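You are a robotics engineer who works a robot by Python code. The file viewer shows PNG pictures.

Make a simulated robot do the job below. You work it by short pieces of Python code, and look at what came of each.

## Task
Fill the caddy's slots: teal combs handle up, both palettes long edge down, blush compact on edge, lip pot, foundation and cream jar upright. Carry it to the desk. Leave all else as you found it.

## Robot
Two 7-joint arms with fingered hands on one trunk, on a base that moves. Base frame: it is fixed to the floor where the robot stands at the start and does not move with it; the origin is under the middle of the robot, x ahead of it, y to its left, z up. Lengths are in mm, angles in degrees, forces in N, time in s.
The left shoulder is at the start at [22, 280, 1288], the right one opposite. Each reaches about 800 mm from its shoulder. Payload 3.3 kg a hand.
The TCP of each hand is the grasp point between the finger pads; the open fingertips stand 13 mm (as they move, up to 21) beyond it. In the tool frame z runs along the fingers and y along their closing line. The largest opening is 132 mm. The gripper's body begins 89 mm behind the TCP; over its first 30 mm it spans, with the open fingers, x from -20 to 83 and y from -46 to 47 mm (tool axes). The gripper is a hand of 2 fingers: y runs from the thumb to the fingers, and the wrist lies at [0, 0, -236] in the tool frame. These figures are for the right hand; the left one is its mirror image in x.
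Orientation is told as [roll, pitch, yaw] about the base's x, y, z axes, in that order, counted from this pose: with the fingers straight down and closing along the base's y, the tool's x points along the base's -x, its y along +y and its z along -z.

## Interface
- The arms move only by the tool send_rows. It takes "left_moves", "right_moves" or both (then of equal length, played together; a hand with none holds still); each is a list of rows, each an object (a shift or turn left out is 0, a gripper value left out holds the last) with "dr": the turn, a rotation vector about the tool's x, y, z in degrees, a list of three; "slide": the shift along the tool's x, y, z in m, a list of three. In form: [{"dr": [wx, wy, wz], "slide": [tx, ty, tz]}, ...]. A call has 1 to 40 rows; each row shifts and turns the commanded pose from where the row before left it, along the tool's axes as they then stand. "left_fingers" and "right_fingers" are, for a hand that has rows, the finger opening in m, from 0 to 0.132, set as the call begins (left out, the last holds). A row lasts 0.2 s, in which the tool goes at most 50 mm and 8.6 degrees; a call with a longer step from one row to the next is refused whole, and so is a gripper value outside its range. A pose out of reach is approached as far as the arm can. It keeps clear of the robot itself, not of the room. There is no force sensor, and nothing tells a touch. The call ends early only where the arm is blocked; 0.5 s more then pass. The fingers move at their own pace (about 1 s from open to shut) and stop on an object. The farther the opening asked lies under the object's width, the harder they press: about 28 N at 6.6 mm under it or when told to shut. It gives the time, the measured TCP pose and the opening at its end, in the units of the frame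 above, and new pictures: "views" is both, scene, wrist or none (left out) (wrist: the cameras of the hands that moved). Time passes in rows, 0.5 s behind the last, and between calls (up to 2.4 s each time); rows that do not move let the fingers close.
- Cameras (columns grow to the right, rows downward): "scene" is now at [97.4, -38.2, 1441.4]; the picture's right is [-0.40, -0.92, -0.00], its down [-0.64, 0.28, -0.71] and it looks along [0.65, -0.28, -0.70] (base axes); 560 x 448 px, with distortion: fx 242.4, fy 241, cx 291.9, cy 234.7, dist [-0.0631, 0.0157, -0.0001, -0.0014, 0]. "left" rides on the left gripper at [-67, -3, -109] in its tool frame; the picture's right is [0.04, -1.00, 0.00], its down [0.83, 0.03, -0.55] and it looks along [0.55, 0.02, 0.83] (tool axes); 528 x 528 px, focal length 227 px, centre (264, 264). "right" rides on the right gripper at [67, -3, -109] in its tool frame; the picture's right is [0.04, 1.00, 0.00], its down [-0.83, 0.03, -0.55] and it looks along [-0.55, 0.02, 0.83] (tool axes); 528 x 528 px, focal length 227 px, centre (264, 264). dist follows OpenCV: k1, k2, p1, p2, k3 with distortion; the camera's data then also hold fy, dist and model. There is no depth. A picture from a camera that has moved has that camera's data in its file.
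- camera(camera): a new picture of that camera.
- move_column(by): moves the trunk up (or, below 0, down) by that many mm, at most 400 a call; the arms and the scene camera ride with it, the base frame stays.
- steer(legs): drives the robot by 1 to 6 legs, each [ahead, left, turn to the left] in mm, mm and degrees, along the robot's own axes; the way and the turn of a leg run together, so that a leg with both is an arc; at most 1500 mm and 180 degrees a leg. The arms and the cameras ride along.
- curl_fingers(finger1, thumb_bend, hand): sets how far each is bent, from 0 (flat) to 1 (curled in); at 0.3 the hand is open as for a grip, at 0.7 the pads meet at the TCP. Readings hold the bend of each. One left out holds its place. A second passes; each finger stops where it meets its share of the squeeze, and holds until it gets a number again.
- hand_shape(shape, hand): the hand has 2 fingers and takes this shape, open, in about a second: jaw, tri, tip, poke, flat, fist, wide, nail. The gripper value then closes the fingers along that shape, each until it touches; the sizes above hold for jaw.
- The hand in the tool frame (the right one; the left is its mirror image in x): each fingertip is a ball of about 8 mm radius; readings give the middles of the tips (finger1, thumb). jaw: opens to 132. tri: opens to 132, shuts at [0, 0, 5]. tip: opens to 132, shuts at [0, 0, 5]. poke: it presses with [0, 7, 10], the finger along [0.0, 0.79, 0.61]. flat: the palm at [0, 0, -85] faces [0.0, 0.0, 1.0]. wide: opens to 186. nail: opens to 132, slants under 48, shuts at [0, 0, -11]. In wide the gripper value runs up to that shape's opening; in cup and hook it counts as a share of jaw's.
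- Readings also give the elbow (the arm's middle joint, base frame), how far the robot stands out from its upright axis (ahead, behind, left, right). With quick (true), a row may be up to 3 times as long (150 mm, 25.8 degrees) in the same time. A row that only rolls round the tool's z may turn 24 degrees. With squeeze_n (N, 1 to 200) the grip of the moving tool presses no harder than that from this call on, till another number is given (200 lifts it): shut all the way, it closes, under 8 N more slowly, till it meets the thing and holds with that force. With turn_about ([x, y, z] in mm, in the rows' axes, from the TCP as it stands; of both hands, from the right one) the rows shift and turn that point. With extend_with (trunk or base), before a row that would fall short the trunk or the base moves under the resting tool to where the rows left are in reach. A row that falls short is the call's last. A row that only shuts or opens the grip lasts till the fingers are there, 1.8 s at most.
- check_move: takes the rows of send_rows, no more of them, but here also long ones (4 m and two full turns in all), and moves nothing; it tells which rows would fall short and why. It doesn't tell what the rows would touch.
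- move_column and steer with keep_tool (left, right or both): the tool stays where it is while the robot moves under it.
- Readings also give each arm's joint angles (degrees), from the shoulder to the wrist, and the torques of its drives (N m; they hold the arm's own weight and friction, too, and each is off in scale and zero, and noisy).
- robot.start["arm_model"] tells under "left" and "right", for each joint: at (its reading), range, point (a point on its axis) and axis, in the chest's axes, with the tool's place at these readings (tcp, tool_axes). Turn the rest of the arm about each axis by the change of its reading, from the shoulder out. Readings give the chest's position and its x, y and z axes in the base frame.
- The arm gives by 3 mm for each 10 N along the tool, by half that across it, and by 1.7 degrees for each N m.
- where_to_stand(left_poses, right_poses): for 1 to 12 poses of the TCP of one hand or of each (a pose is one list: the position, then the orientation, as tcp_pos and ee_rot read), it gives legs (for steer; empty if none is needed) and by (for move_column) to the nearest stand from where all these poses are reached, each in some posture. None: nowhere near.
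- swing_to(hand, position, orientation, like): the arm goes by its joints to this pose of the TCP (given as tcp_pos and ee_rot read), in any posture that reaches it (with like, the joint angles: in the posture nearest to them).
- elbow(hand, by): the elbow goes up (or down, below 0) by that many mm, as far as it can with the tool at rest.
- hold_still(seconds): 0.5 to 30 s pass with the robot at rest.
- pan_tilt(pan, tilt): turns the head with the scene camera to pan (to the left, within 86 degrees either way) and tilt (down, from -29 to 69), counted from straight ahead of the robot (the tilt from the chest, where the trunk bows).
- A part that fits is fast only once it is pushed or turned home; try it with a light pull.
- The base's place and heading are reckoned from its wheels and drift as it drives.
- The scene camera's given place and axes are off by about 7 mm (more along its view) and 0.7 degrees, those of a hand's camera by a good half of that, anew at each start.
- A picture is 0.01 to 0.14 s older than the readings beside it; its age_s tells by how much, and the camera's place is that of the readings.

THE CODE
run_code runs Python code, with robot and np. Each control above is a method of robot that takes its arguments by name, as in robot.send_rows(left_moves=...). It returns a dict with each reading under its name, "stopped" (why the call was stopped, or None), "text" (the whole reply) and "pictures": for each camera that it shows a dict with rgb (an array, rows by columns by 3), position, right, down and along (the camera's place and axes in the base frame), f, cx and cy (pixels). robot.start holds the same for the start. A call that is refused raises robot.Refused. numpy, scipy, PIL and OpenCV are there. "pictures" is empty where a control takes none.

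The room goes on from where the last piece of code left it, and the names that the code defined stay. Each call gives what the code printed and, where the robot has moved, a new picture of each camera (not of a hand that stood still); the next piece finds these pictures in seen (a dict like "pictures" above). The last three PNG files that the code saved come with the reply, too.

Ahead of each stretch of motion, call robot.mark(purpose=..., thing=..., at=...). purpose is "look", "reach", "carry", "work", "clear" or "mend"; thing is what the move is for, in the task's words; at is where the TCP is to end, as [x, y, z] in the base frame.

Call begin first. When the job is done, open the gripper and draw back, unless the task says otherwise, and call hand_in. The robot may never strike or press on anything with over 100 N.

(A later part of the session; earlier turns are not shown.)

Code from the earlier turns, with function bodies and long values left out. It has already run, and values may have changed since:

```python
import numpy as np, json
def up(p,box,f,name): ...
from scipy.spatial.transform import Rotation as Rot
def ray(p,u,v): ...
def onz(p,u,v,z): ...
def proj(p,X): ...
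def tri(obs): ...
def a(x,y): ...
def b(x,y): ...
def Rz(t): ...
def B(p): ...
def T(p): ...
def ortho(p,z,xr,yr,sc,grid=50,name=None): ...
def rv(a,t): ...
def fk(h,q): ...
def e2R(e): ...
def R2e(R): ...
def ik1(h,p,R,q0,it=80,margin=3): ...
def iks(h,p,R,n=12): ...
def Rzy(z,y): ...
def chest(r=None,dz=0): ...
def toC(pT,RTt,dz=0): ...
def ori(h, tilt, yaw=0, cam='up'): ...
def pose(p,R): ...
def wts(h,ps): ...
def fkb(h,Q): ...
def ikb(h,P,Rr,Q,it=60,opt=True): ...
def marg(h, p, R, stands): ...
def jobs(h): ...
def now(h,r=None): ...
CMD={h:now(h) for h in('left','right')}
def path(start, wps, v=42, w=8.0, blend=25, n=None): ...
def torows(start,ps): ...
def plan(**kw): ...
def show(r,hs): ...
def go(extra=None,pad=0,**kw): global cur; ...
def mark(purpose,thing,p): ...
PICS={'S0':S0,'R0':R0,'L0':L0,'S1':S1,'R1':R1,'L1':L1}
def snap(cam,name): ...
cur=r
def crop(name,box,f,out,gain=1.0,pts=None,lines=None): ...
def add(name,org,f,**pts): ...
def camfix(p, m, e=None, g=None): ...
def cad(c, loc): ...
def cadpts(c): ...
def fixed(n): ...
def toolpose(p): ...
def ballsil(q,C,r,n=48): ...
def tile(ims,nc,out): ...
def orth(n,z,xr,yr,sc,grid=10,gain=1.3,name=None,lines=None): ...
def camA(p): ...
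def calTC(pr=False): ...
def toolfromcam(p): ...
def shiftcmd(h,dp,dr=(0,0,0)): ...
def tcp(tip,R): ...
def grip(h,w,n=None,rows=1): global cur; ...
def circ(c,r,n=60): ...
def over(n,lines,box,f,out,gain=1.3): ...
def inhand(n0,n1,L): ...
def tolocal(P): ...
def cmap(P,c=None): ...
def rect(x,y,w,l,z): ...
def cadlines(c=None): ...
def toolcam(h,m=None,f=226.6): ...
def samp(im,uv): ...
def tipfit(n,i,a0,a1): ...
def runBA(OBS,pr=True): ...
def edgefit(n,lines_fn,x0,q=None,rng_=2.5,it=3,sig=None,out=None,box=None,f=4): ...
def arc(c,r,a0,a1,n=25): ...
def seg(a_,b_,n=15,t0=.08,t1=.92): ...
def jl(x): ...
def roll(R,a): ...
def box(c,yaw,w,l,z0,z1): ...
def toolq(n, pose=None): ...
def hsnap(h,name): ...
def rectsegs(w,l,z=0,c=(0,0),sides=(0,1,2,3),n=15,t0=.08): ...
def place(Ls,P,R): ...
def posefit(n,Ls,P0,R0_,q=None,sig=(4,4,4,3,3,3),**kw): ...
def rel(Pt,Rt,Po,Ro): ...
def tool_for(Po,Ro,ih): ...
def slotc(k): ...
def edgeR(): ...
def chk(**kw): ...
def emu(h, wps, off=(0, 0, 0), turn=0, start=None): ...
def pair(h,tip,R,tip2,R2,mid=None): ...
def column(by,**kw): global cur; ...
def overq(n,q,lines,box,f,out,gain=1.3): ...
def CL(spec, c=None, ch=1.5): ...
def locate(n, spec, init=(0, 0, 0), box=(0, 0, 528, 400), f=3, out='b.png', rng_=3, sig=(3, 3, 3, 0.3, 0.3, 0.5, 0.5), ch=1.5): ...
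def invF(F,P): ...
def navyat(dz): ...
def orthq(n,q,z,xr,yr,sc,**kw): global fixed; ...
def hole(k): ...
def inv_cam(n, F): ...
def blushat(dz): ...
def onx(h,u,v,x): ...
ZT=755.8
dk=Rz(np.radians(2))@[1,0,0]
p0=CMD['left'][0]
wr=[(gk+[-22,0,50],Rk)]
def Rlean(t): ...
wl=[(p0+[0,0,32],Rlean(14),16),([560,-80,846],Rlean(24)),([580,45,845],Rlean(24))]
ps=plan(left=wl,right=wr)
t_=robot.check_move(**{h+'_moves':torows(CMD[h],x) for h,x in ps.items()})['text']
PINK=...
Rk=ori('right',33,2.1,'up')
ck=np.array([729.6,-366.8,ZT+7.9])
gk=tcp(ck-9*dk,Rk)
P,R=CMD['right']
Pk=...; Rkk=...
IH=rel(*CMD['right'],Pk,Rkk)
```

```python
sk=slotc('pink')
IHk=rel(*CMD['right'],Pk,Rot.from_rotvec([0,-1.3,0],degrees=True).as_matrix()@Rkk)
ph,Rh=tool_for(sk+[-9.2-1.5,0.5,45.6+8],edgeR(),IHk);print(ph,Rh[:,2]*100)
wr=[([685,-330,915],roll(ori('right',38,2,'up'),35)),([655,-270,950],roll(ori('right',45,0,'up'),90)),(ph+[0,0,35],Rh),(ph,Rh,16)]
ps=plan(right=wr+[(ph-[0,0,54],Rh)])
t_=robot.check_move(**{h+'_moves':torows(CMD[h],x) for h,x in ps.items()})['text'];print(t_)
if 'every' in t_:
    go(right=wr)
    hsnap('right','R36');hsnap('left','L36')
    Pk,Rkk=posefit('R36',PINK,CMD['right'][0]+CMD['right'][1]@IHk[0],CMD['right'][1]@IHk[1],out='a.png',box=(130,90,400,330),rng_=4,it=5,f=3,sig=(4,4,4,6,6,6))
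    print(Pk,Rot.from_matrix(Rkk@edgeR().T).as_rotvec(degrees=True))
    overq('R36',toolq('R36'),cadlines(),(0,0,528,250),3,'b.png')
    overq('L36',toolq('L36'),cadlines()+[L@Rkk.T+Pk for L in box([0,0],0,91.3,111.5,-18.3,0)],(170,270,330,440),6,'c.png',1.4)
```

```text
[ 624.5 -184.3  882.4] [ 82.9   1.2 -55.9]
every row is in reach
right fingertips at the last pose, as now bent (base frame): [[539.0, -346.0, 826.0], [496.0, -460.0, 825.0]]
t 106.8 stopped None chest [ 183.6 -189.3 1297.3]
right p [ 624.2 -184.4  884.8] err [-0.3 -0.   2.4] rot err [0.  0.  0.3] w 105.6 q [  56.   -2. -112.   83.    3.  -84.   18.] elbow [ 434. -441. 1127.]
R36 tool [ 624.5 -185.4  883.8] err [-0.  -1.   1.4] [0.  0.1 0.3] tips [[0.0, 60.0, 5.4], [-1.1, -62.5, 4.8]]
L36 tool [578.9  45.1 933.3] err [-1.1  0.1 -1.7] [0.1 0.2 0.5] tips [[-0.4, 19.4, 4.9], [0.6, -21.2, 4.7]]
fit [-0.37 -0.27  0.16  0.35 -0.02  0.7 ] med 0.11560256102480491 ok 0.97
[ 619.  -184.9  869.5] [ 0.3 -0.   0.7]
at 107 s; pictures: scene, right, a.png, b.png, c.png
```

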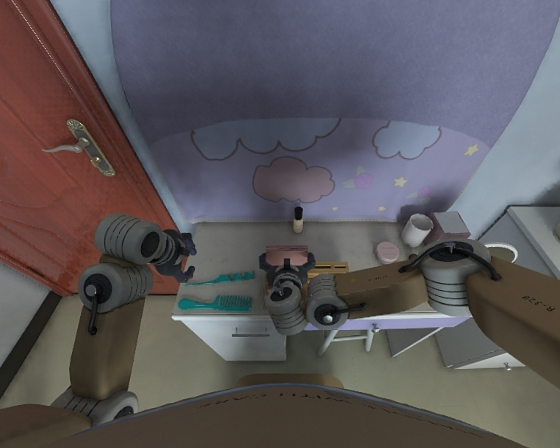

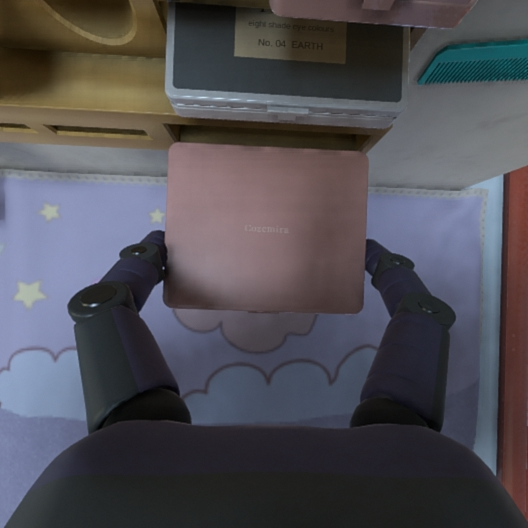

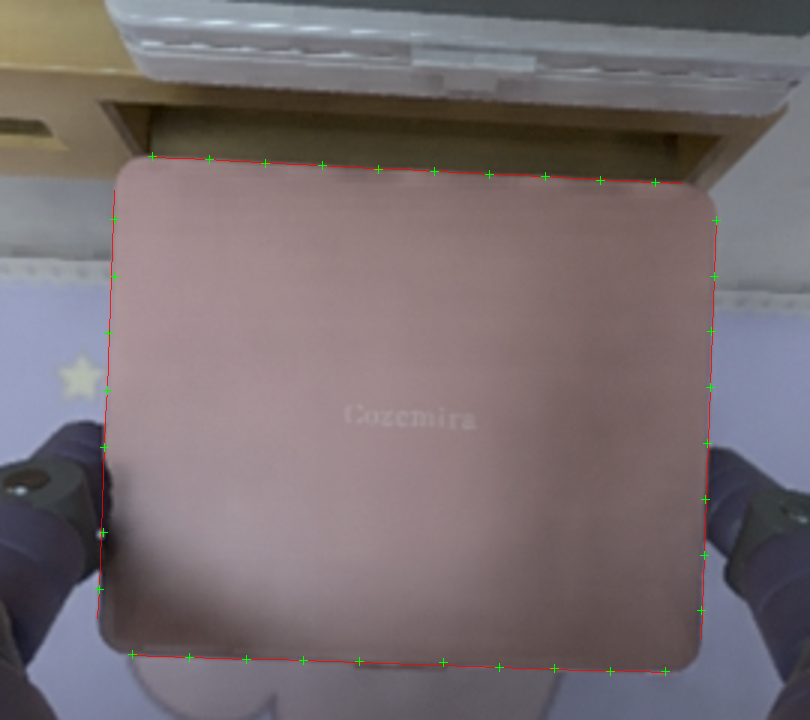

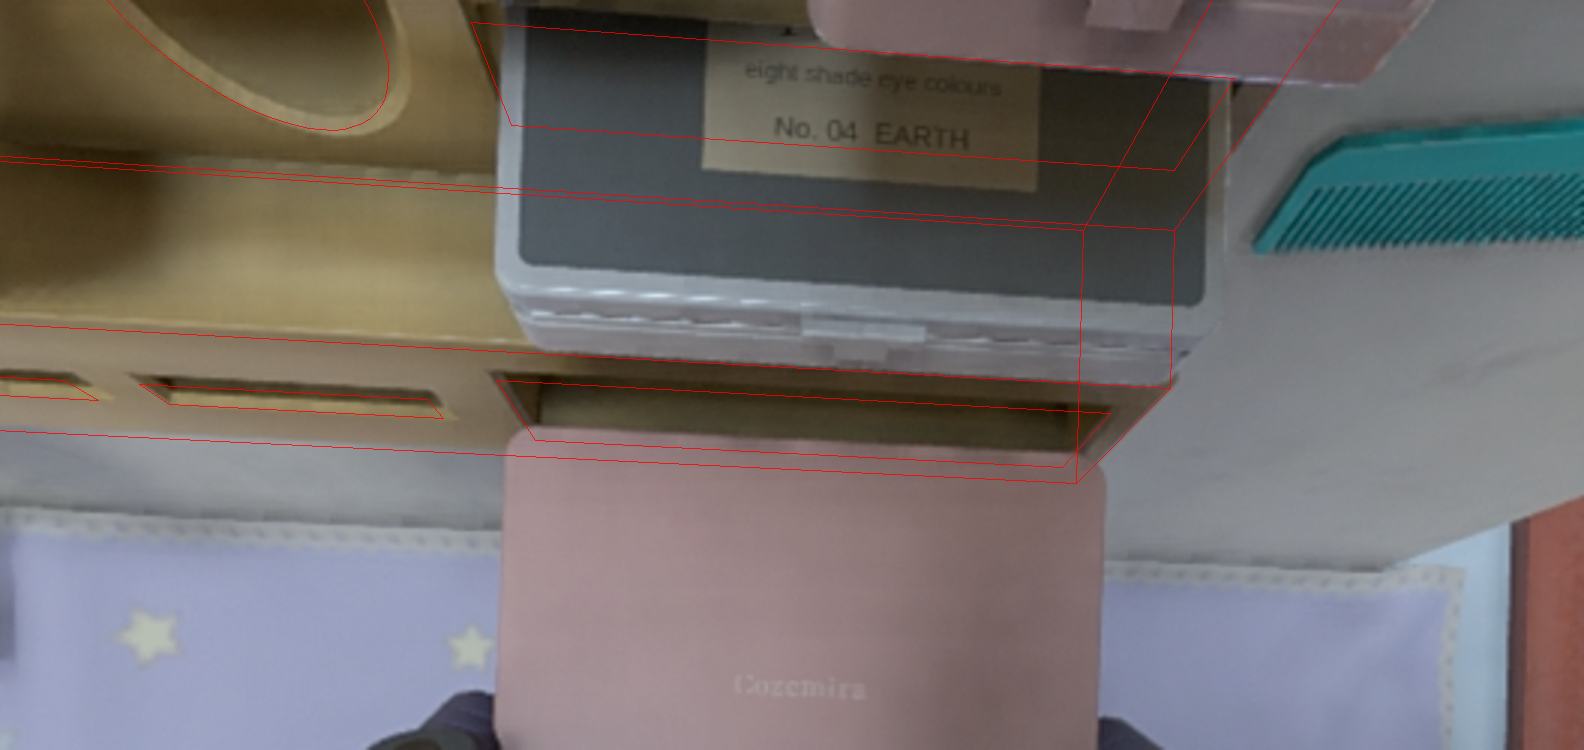

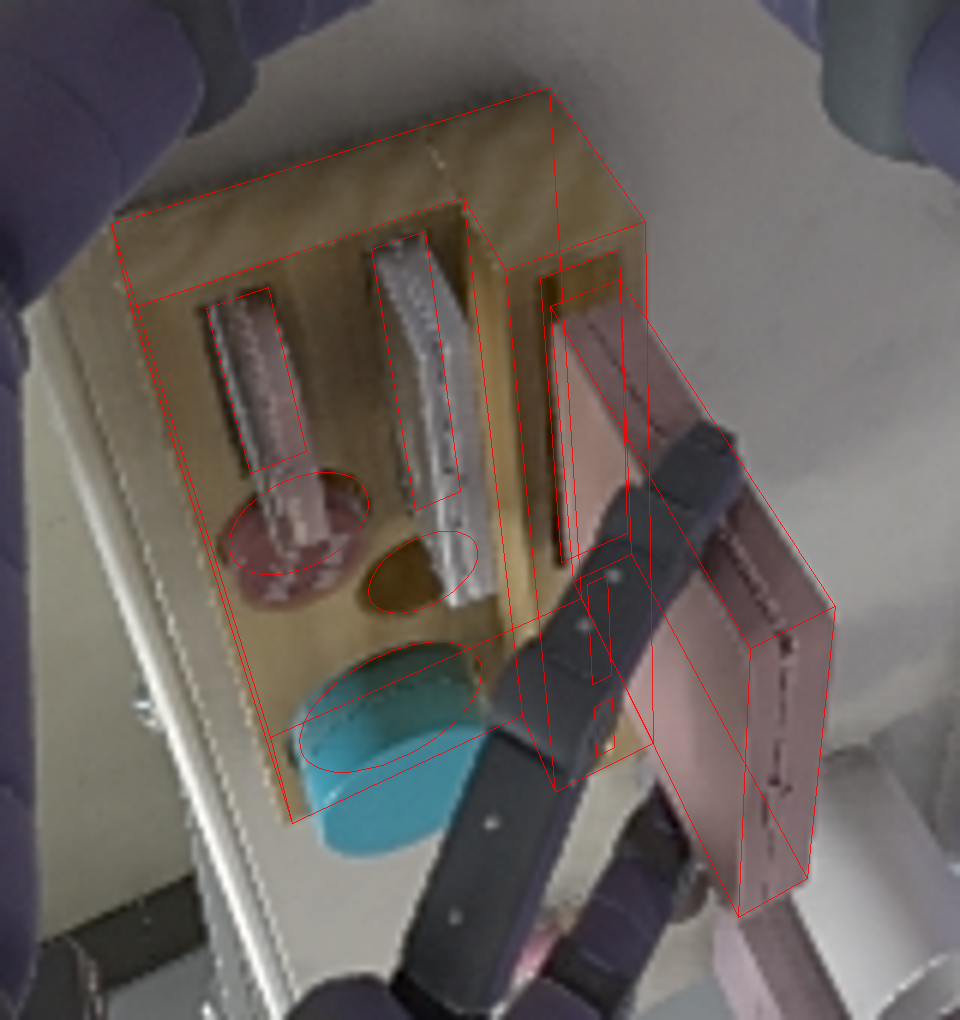

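```python
spec=[('uFL','uFR',.5,.85,12),('uBL','uBR',.55,.95,12),('uFL','uBL',.15,.7,6),('pink','F'),('wide','F'),('cML','cMR',.5,.62,6),('o_found',-80,80)]
F36,x36=locate('R36',spec,init=(-1,0.5,-1),box=(0,0,450,200),rng_=2.5,ch=1.8,sig=(3,3,3,.3,.15,.5,.2))
print('slot',F36(sk),'bottom mid',Pk+Rkk@[45.6,0,-9.15])
specL=[('bFL','bBL',.05,.95,12),('bBL','uBL',.1,.9,8),('uBL','uBR',.02,.1,4),('cFL','cFR',.05,.95,20),('uFR','uBR',.1,.9,5),('cFR','cMR',.02,.15,3),('pink','F',.5,.95)]
FL,xl=locate('L36',specL,box=(170,270,330,440),f=5,out='c.png',rng_=2,ch=1.8,sig=(3,3,3,.3,.3,.5,.2))
PINKL=[seg([45.6,55.7,-18.3],[-45.6,55.7,-18.3],8,.08,.3),seg([45.6,55.7,-18.3],[-45.6,55.7,-18.3],8,.6,.92),seg([-45.6,50,-18.3],[-45.6,-50,-18.3],12),seg([45.6,50,0],[45.6,-50,0],10,.1,.8),seg([45.6,-55.7,0],[-45.6,-55.7,0],8,.5,.9)]
P2,R2_=posefit('L36',PINKL,Pk,Rkk,out='a.png',box=(240,300,330,440),f=6,rng_=2,sig=(2,1,1,.3,.5,.5))
print('left view: slot',FL(sk),'bottom mid',P2+R2_@[45.6,0,-9.15])
```

```text
fit [ 0.28  0.2  -1.35  0.37 -0.56  0.26  1.57] med 0.1280591646616135 ok 0.86
slot [ 629.8 -184.9  815.2] bottom mid [ 628.2 -184.5  823.9]
fit [-1.46  0.8   1.26  0.23 -0.1  -0.37  1.7 ] med 0.12297312870099533 ok 0.89
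fit [-1.28 -0.02  1.93  0.03  0.42 -0.45] med 0.23479771701402338 ok 0.89
left view: slot [ 628.9 -184.7  817.4] bottom mid [ 626.6 -184.5  825.8]
at 107 s; pictures: b.png, c.png, a.png
```

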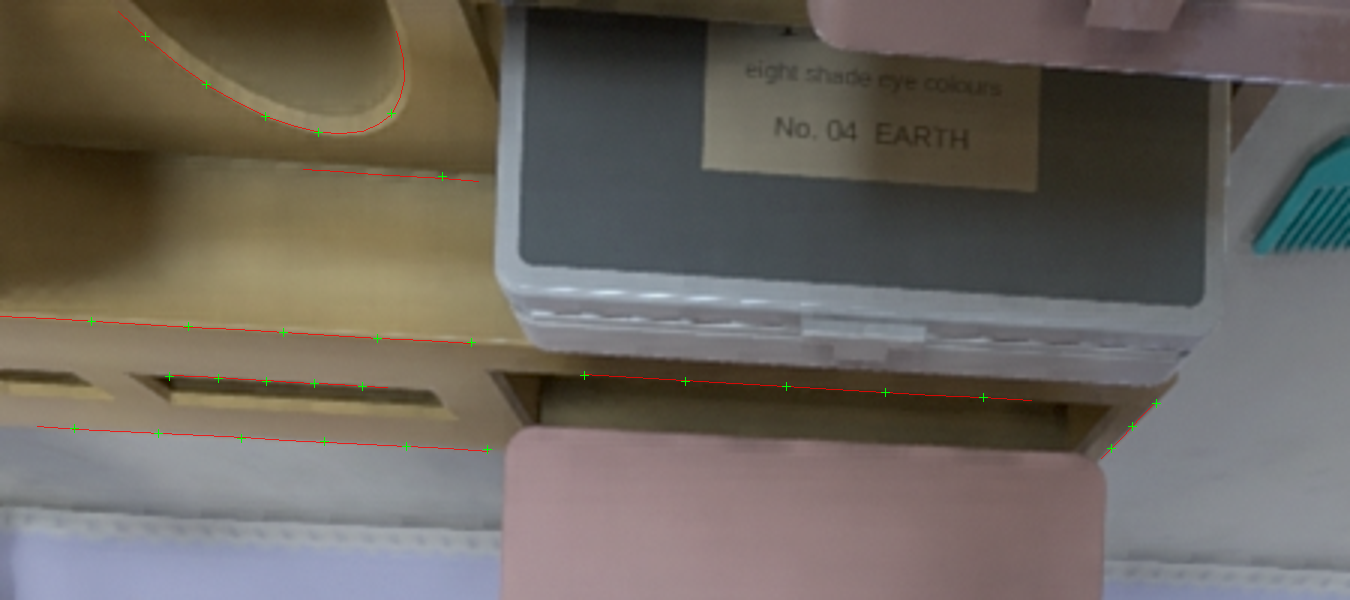

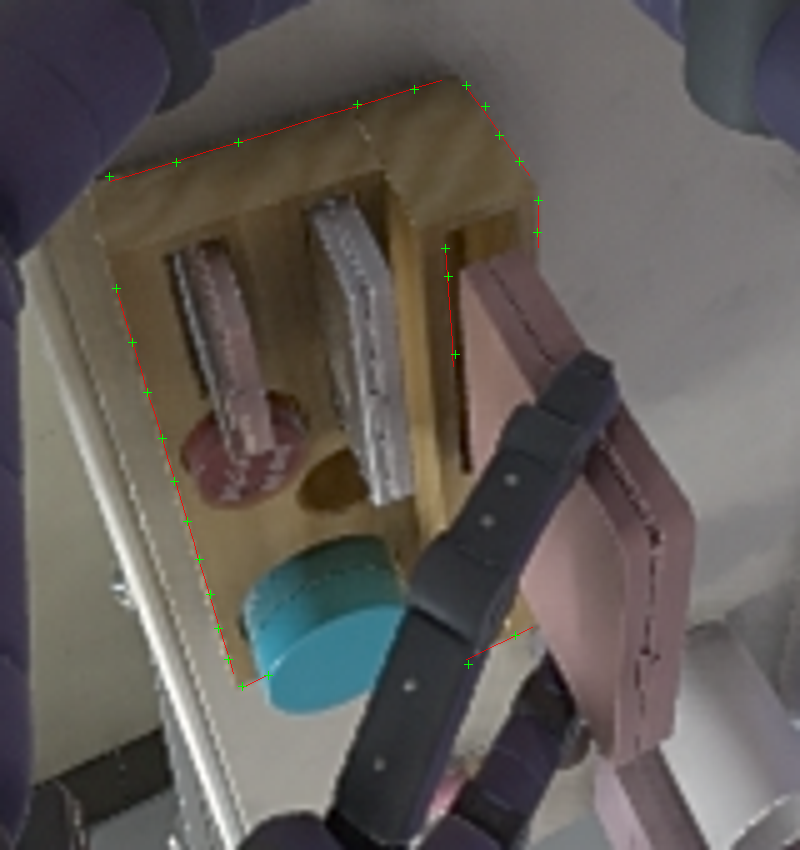

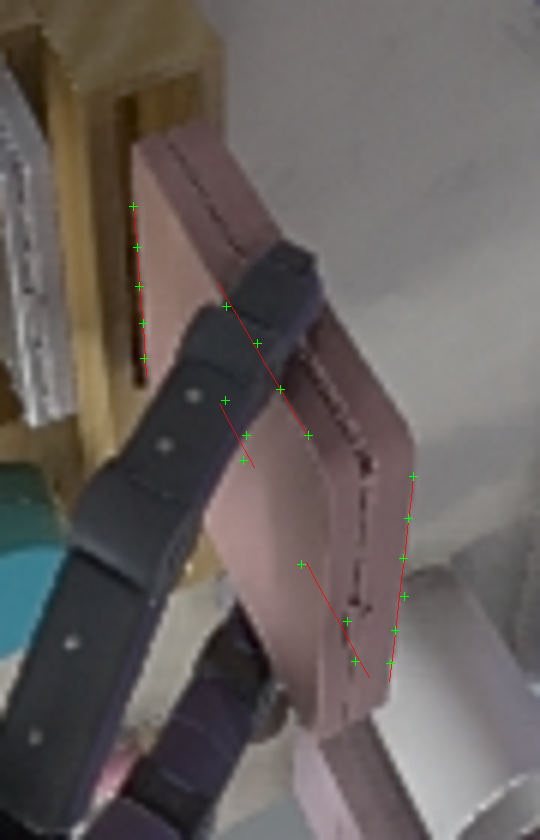

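```python
IH=rel(*CMD['right'],Pk,Rkk)
Rv=Rot.from_rotvec([.15,0,.15],degrees=True).as_matrix()@edgeR()
def pinkat(dz): return tool_for(np.array([630.0,-184.8,815.2+dz])-Rv@[45.6,0,-9.15],Rv,IH)
pa,Ra=pinkat(3);pb,Rb=pinkat(-9)
go(right=[(pa,Ra,4),(pb,Rb,5)])
hsnap('right','R37');hsnap('left','L37')
tile([crop('R37',(130,90,400,330),3,'a.png',1.3),crop('L37',(170,280,330,420),5,'a.png',1.4)],2,'a.png');print(cur['right_joint torques'])
```

```text
t 108.1 stopped None chest [ 183.6 -189.3 1297.3]
right p [ 626.6 -184.6  863.5] err [ 0.2 -0.2 -1.2] rot err [0.1 0.1 0.4] w 105.6 q [  55.   -3. -114.   78.    4.  -81.   20.] elbow [ 427. -430. 1121.]
R37 tool [ 626.3 -185.6  863.4] err [-0.  -1.2 -1.3] [0.1 0.1 0.4] tips [[0.0, 60.0, 5.4], [-1.1, -62.5, 4.8]]
L37 tool [578.8  45.  933.3] err [-1.2  0.  -1.7] [0.1 0.3 0.5] tips [[-0.4, 19.4, 4.9], [0.6, -21.2, 4.7]]
[11.99, -4.13, 4.88, 1.64, 0.79, -0.23, 0.06]
at 108 s; pictures: scene, right, a.png
```

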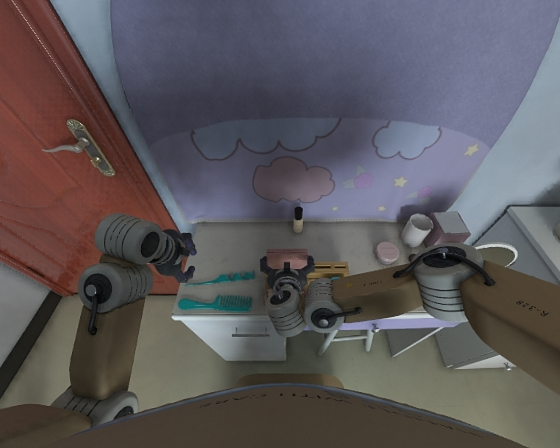

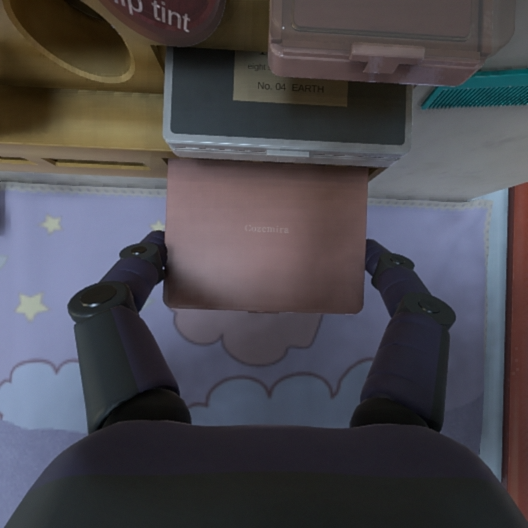

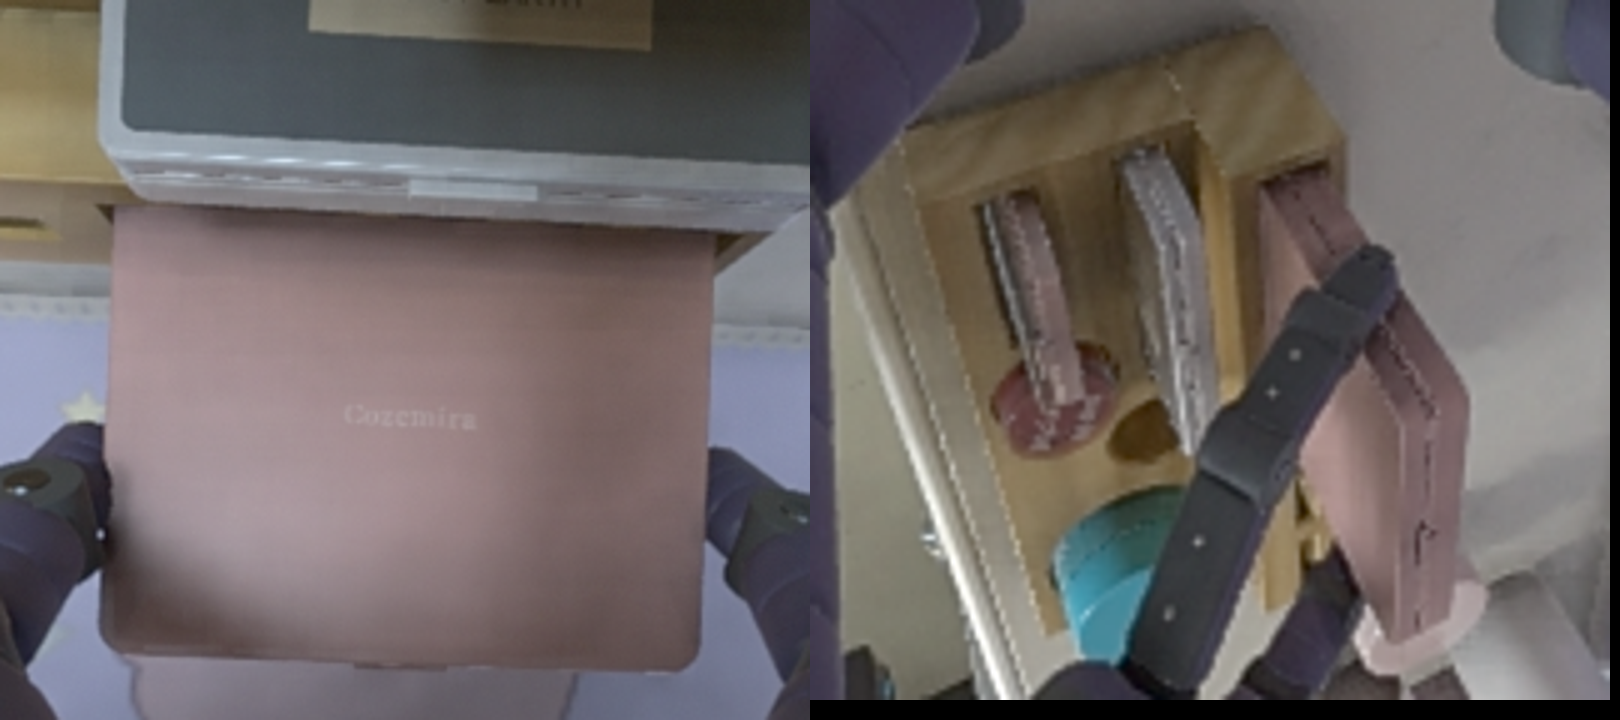

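```python
pb,Rb=pinkat(-43.5)
go(right=[(pb,Rb,10)])
mark('clear','pink palette',pb+[-30,0,70])
grip('right',0.128,rows=2)
hsnap('right','R38');hsnap('left','L38')
Rf=ori('right',50,25,'down');gf=tcp([820,-221,814],Rf)
wr=[(pb+[-25,0,65],Rb,28),([650,-225,945],ori('right',53,10,'down')),([745,-255,965],Rf)]
chk(right=wr)
print([emu('right',[(w[0],w[1]) for w in wr[-1:]]+[(gf,Rf),(gf+[0,0,115],Rf),(np.array([582,-264,935]),Rf),(np.array([582,-264,823]),Rf)],np.array([0,0,dz])) for dz in(-70,-100,-130)])
crop('L38',(170,280,330,420),6,'a.png',1.4)
```

```text
t 109.6 stopped None chest [ 183.3 -189.2 1297.3]
right p [ 626.1 -185.   831.5] err [-0.3 -0.6  1.3] rot err [-0.   0.1  0.4] w 105.5 q [  52.   -6. -118.   69.    6.  -76.   22.] elbow [ 415. -413. 1110.]
t 110.9 stopped None chest [ 183.5 -189.2 1297.3]
right p [ 625.1 -186.1  829.6] err [-1.2 -1.7 -0.6] rot err [0.1 0.1 0.3] w 127.4 q [  52.   -6. -118.   69.    6.  -76.   22.] elbow [ 415. -414. 1109.]
R38 tool [ 626.  -185.1  829.1] err [-0.4 -0.7 -1. ] [0.1 0.2 0.4] tips [[0.0, 72.4, 5.2], [0.4, -73.1, 5.4]]
L38 tool [578.8  45.1 933.3] err [-1.2  0.1 -1.7] [0.1 0.3 0.5] tips [[-0.4, 19.4, 4.9], [0.6, -21.2, 4.7]]
8 rows: ok
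['ok', 'ok', 'ok']
at 111 s; pictures: scene, right, a.png
```

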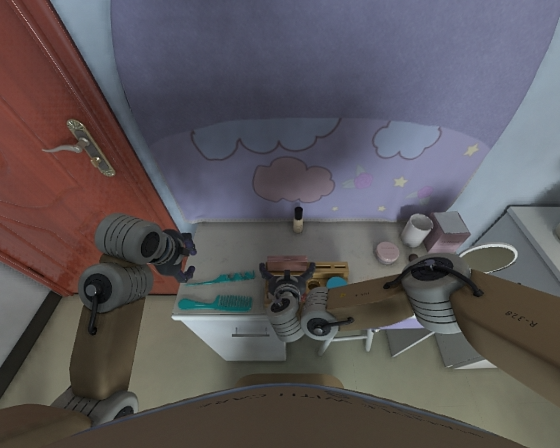

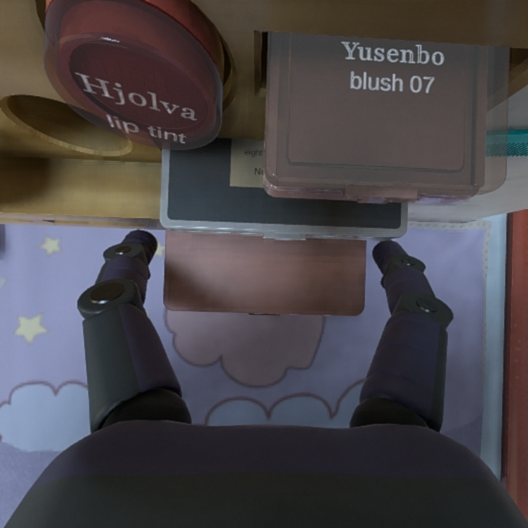

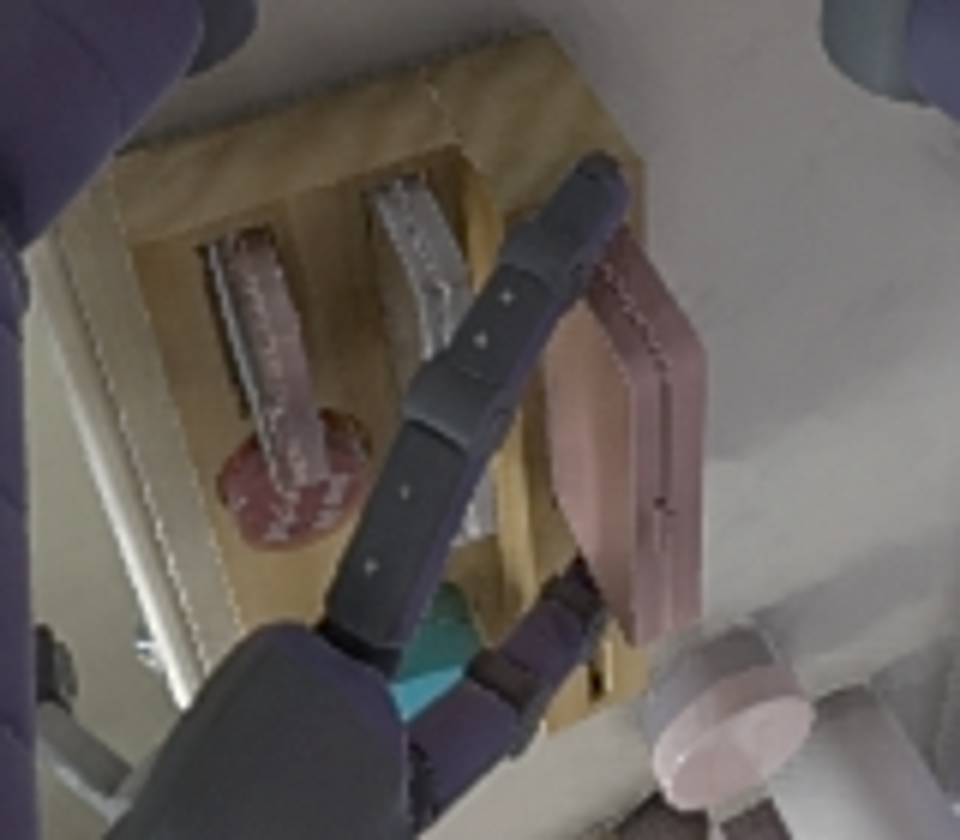

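```python
go(right=wr[:1])
mark('reach','foundation',gf)
wr=[([650,-225,935],ori('right',53,10,'down')),([745,-255,950],Rf)]
go(right=wr,extra=dict(right_fingers=0.056))
column(-80)
hsnap('right','R39');hsnap('left','L39');snap('scene','S39')
def cyl(c,r,z0,z1,q):
    o=T(q['position']);d=np.array(c[:2])-o[:2];D=np.linalg.norm(d);a_=np.arctan2(d[1],d[0]);b_=np.arccos(r/D)
    return [seg([c[0]-r*np.cos(a_+s_*b_),c[1]-r*np.sin(a_+s_*b_),z0],[c[0]-r*np.cos(a_+s_*b_),c[1]-r*np.sin(a_+s_*b_),z1],12) for s_ in(1,-1)]
q=toolq('R39')
overq('R39',q,[circ([820,-221,ZT],15.5),circ([820,-221,826],15.5),circ([820,-221,862.4],13)],(170,90,370,290),5,'a.png')
```

```text
t 112.2 stopped None chest [ 183.4 -189.3 1297.3]
right p [ 601.8 -186.1  895. ] err [ 0.4 -1.6 -0.2] rot err [0.1 0.1 0.3] w 127.4 q [  56.   -1. -112.   89.    4.  -89.   18.] elbow [ 434. -440. 1127.]
t 113.9 stopped None chest [ 184.6 -191.3 1297.3]
right p [ 743.4 -255.5  950. ] err [-1.6 -0.5  0. ] rot err [0.1 0.1 0.5] w 52.1 q [ 61.  22. -81.  86. -26. -42.  -2.] elbow [ 444. -556. 1166.]
t 115.4 stopped None chest [ 186.9 -190.2 1218.2]
left p [578.6  45.8 854. ] err [-1.4  0.8 -1. ] rot err [0.1 0.  0.5] w 25.1 q [   6.   -5.   -0.  123.  -22. -105. -159.] elbow [254.  61. 932.]
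right p [ 745.5 -255.2  871. ] err [ 0.5 -0.2  1. ] rot err [0.  0.1 0.4] w 54.4 q [ 51.  20. -64.  85. -27. -46. -16.] elbow [ 425. -549. 1047.]
R39 tool [ 744.6 -256.   871.1] err [-0.4 -1.   1.1] [ 0.1 -0.1  0.3] tips [[0.5, 34.8, 5.5], [-0.7, -36.3, 4.9]]
L39 tool [577.7  44.5 854.6] err [-2.3 -0.5 -0.4] [-0.   0.2  0.4] tips [[-0.4, 19.4, 4.9], [0.6, -21.2, 4.7]]
at 115 s; pictures: scene, right, left, a.png
```

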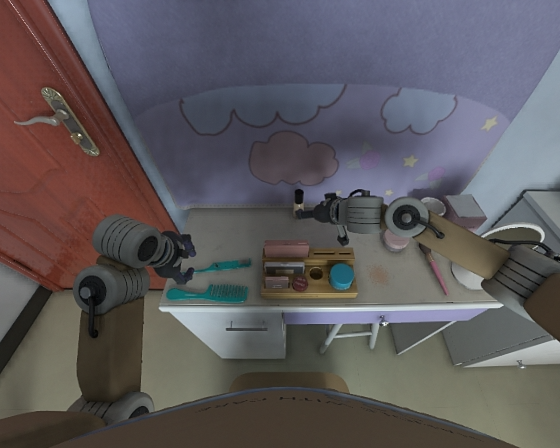

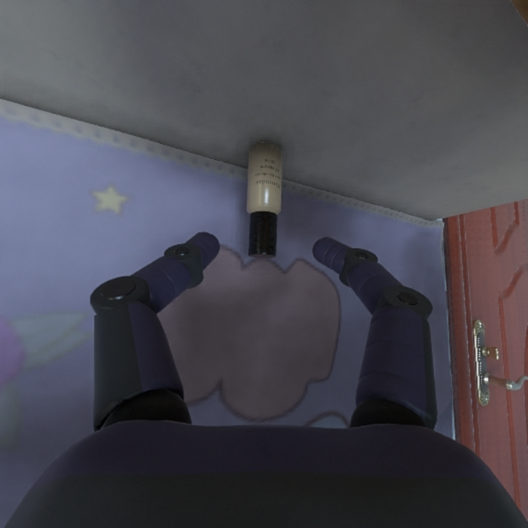

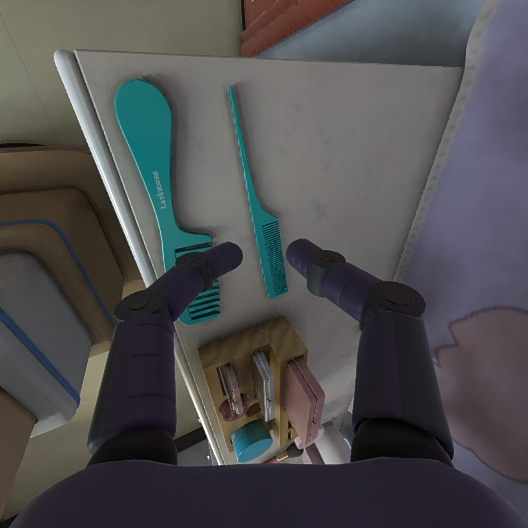

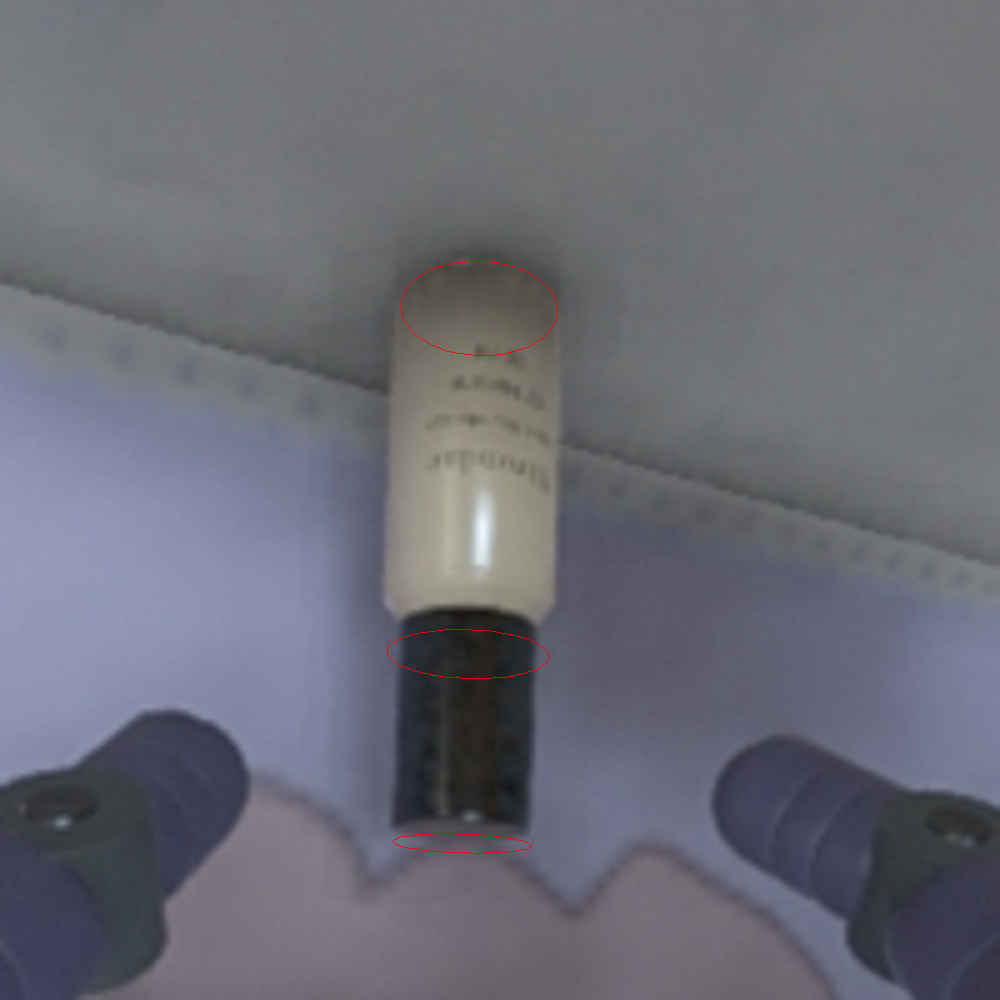

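```python
for n in('L16','L19','R11','L15'):
    q=toolq(n) if 'cmd' in PICS[n] else fixed(n)
    q=fixed(n)
    o=T(q['position']);a0=np.degrees(np.arctan2(-221-o[1],820-o[0]))
    x=edgefit(n,lambda x:[arc([x[0],x[1],860.5],x[2],a0-75,a0+75)],[820,-221,13],q=q,sig=np.array([3,3,.4]),rng_=5,it=5)
def fl(x,q): return cyl([x[0],x[1]],x[2],775+x[4],812+x[4],q)+cyl([x[0],x[1]],x[3],825+x[4],856+x[4],q)
q=toolq('R39');x=edgefit('R39',lambda x:fl(x,q),[820,-221,16.2,13,0],q=q,sig=np.array([1,1,1,1,.01]),rng_=2)
gf=tcp([820,-221,809],Rf)
chk(right=[(gf-35*Rf[:,2],Rf),(gf,Rf,16)])
```

```text
fit [ 823.17 -224.41   13.13] med 0.10041370202523009 ok 0.88
fit [ 822.99 -222.87   13.44] med 0.016357251054760276 ok 1.0
fit [ 822.27 -222.     13.36] med 0.08725335395775245 ok 1.0
fit [ 821.67 -220.86   13.23] med 0.05591658615814692 ok 1.0
fit [ 820.08 -221.2    16.42   12.99   -0.  ] med 0.1023851428282404 ok 1.0
5 rows: ok
at 115 s; pictures: scene
```

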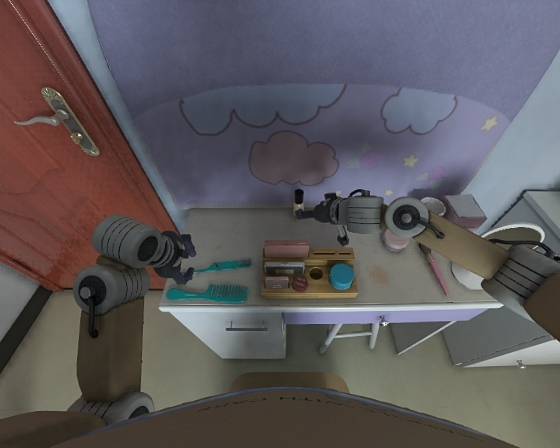

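```python
gf=tcp([821,-220.9,809],Rf)
go(right=[(gf-38*Rf[:,2],Rf),(gf,Rf,16)])
hsnap('right','R40')
q=toolq('R40');x=edgefit('R40',lambda x:cyl([x[0],x[1]],x[2],770,795,q)+cyl([x[0],x[1]],x[3],825,856,q),[821,-221,16.4,13.1],q=q,sig=np.array([3,3,.15,.15]),rng_=3,out='a.png',box=(170,130,370,370),f=3)
```

```text
t 117.4 stopped None chest [ 187.2 -189.7 1218.1]
right p [ 816.9 -221.6  812.5] err [-0.6  0.9  0.3] rot err [0.1 0.  0.3] w 54.4 q [ 57.   1. -70.  42. -16. -24. -28.] elbow [ 449. -454. 1065.]
R40 tool [ 816.8 -222.8  811.3] err [-0.7 -0.2 -0.9] [ 0.  -0.   0.2] tips [[0.5, 34.8, 5.5], [-0.7, -36.3, 4.9]]
fit [ 821.94 -221.55   16.36   13.13] med 0.15103501641874847 ok 1.0
at 117 s; pictures: scene, right, a.png
```

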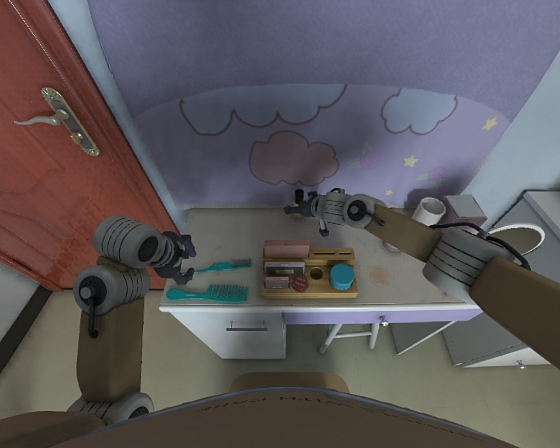

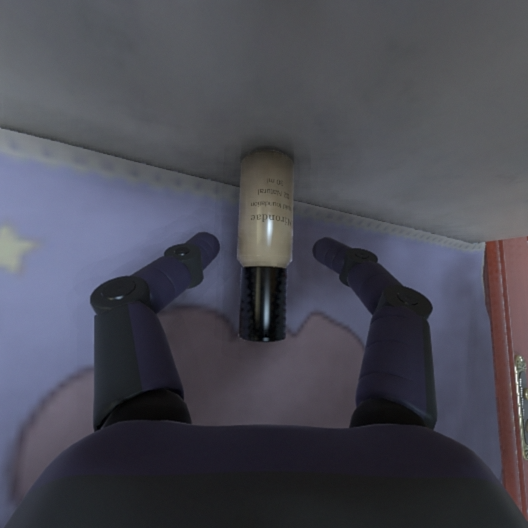

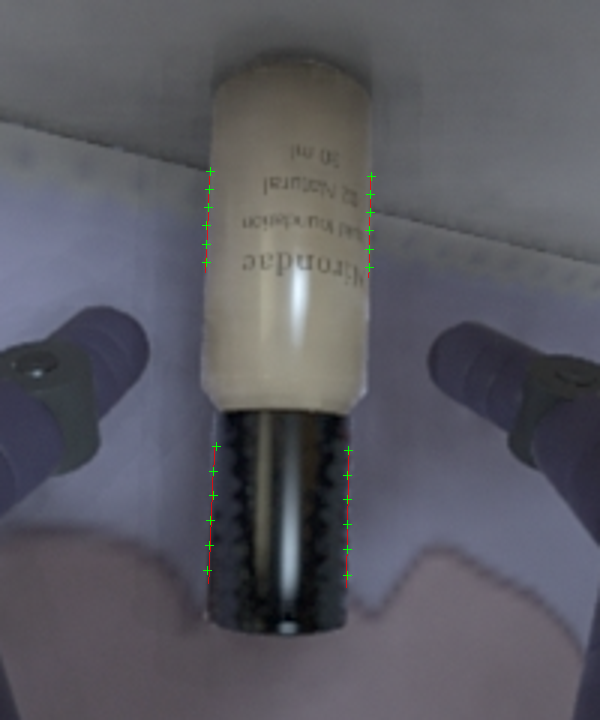

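```python
grip('right',0.0,n=15,rows=2)
hsnap('right','R41')
hf=hole('found');pf=tcp(hf+[-.8,.5,53.2+7],Rf)
mark('carry','foundation',pf-[0,0,32])
g0=CMD['right'][0]
wr=[(g0+[-2,0,15],Rf,12),(g0+[-50,-20,112],Rf,38),(pf+[8,-8,78],Rf),(pf+[0,-2,45],Rf,25),(pf,Rf,14)]
ps=plan(right=wr+[(pf-[0,0,32],Rf)])
t_=robot.check_move(**{h+'_moves':torows(CMD[h],x) for h,x in ps.items()})['text'];print(t_)
if 'every' in t_:
    go(right=wr)
    hsnap('right','R42');hsnap('left','L42');snap('scene','S42')
    tile([crop('R41',(190,130,340,360),4,'a.png',1.3),crop('R42',(190,130,340,360),4,'a.png',1.3)],2,'a.png')
    overq('R42',toolq('R42'),cadlines(),(60,0,528,280),3,'b.png')
    overq('L42',toolq('L42'),cadlines(),(180,300,340,470),6,'c.png',1.4)
```

```text
t 119.2 stopped None chest [ 187.  -190.8 1218.2]
right p [ 816.9 -221.8  812. ] err [-0.7  0.7 -0.2] rot err [0.1 0.  0.3] w 27.7 q [ 57.   1. -70.  42. -16. -24. -28.] elbow [ 447. -445. 1059.]
R41 tool [ 816.8 -222.9  810.8] err [-0.8 -0.4 -1.4] [0.  0.  0.2] tips [[0.5, 20.9, 5.1], [0.1, -21.6, 4.7]]
every row is in reach
right fingertips at the last pose, as now bent (base frame): [[447.0, -439.0, 816.0], [449.0, -482.0, 817.0]]
t 123.2 stopped None chest [ 186.4 -191.3 1217.9]
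right p [ 582.8 -266.2  850.7] err [ 1.3 -1.7 -0.5] rot err [0.1 0.  0.3] w 27.8 q [  64.   31. -111.  120.    5.  -67.   -4.] elbow [ 430. -602. 1087.]
R42 tool [ 583.3 -265.9  849.6] err [ 1.8 -1.3 -1.6] [-0.   0.1  0.3] tips [[0.5, 20.9, 5.1], [0.3, -21.5, 3.6]]
L42 tool [578.4  43.5 854.7] err [-1.6 -1.5 -0.3] [0.  0.2 0.5] tips [[-0.4, 19.4, 4.9], [0.6, -21.2, 4.7]]
at 123 s; pictures: scene, right, a.png, b.png, c.png
```

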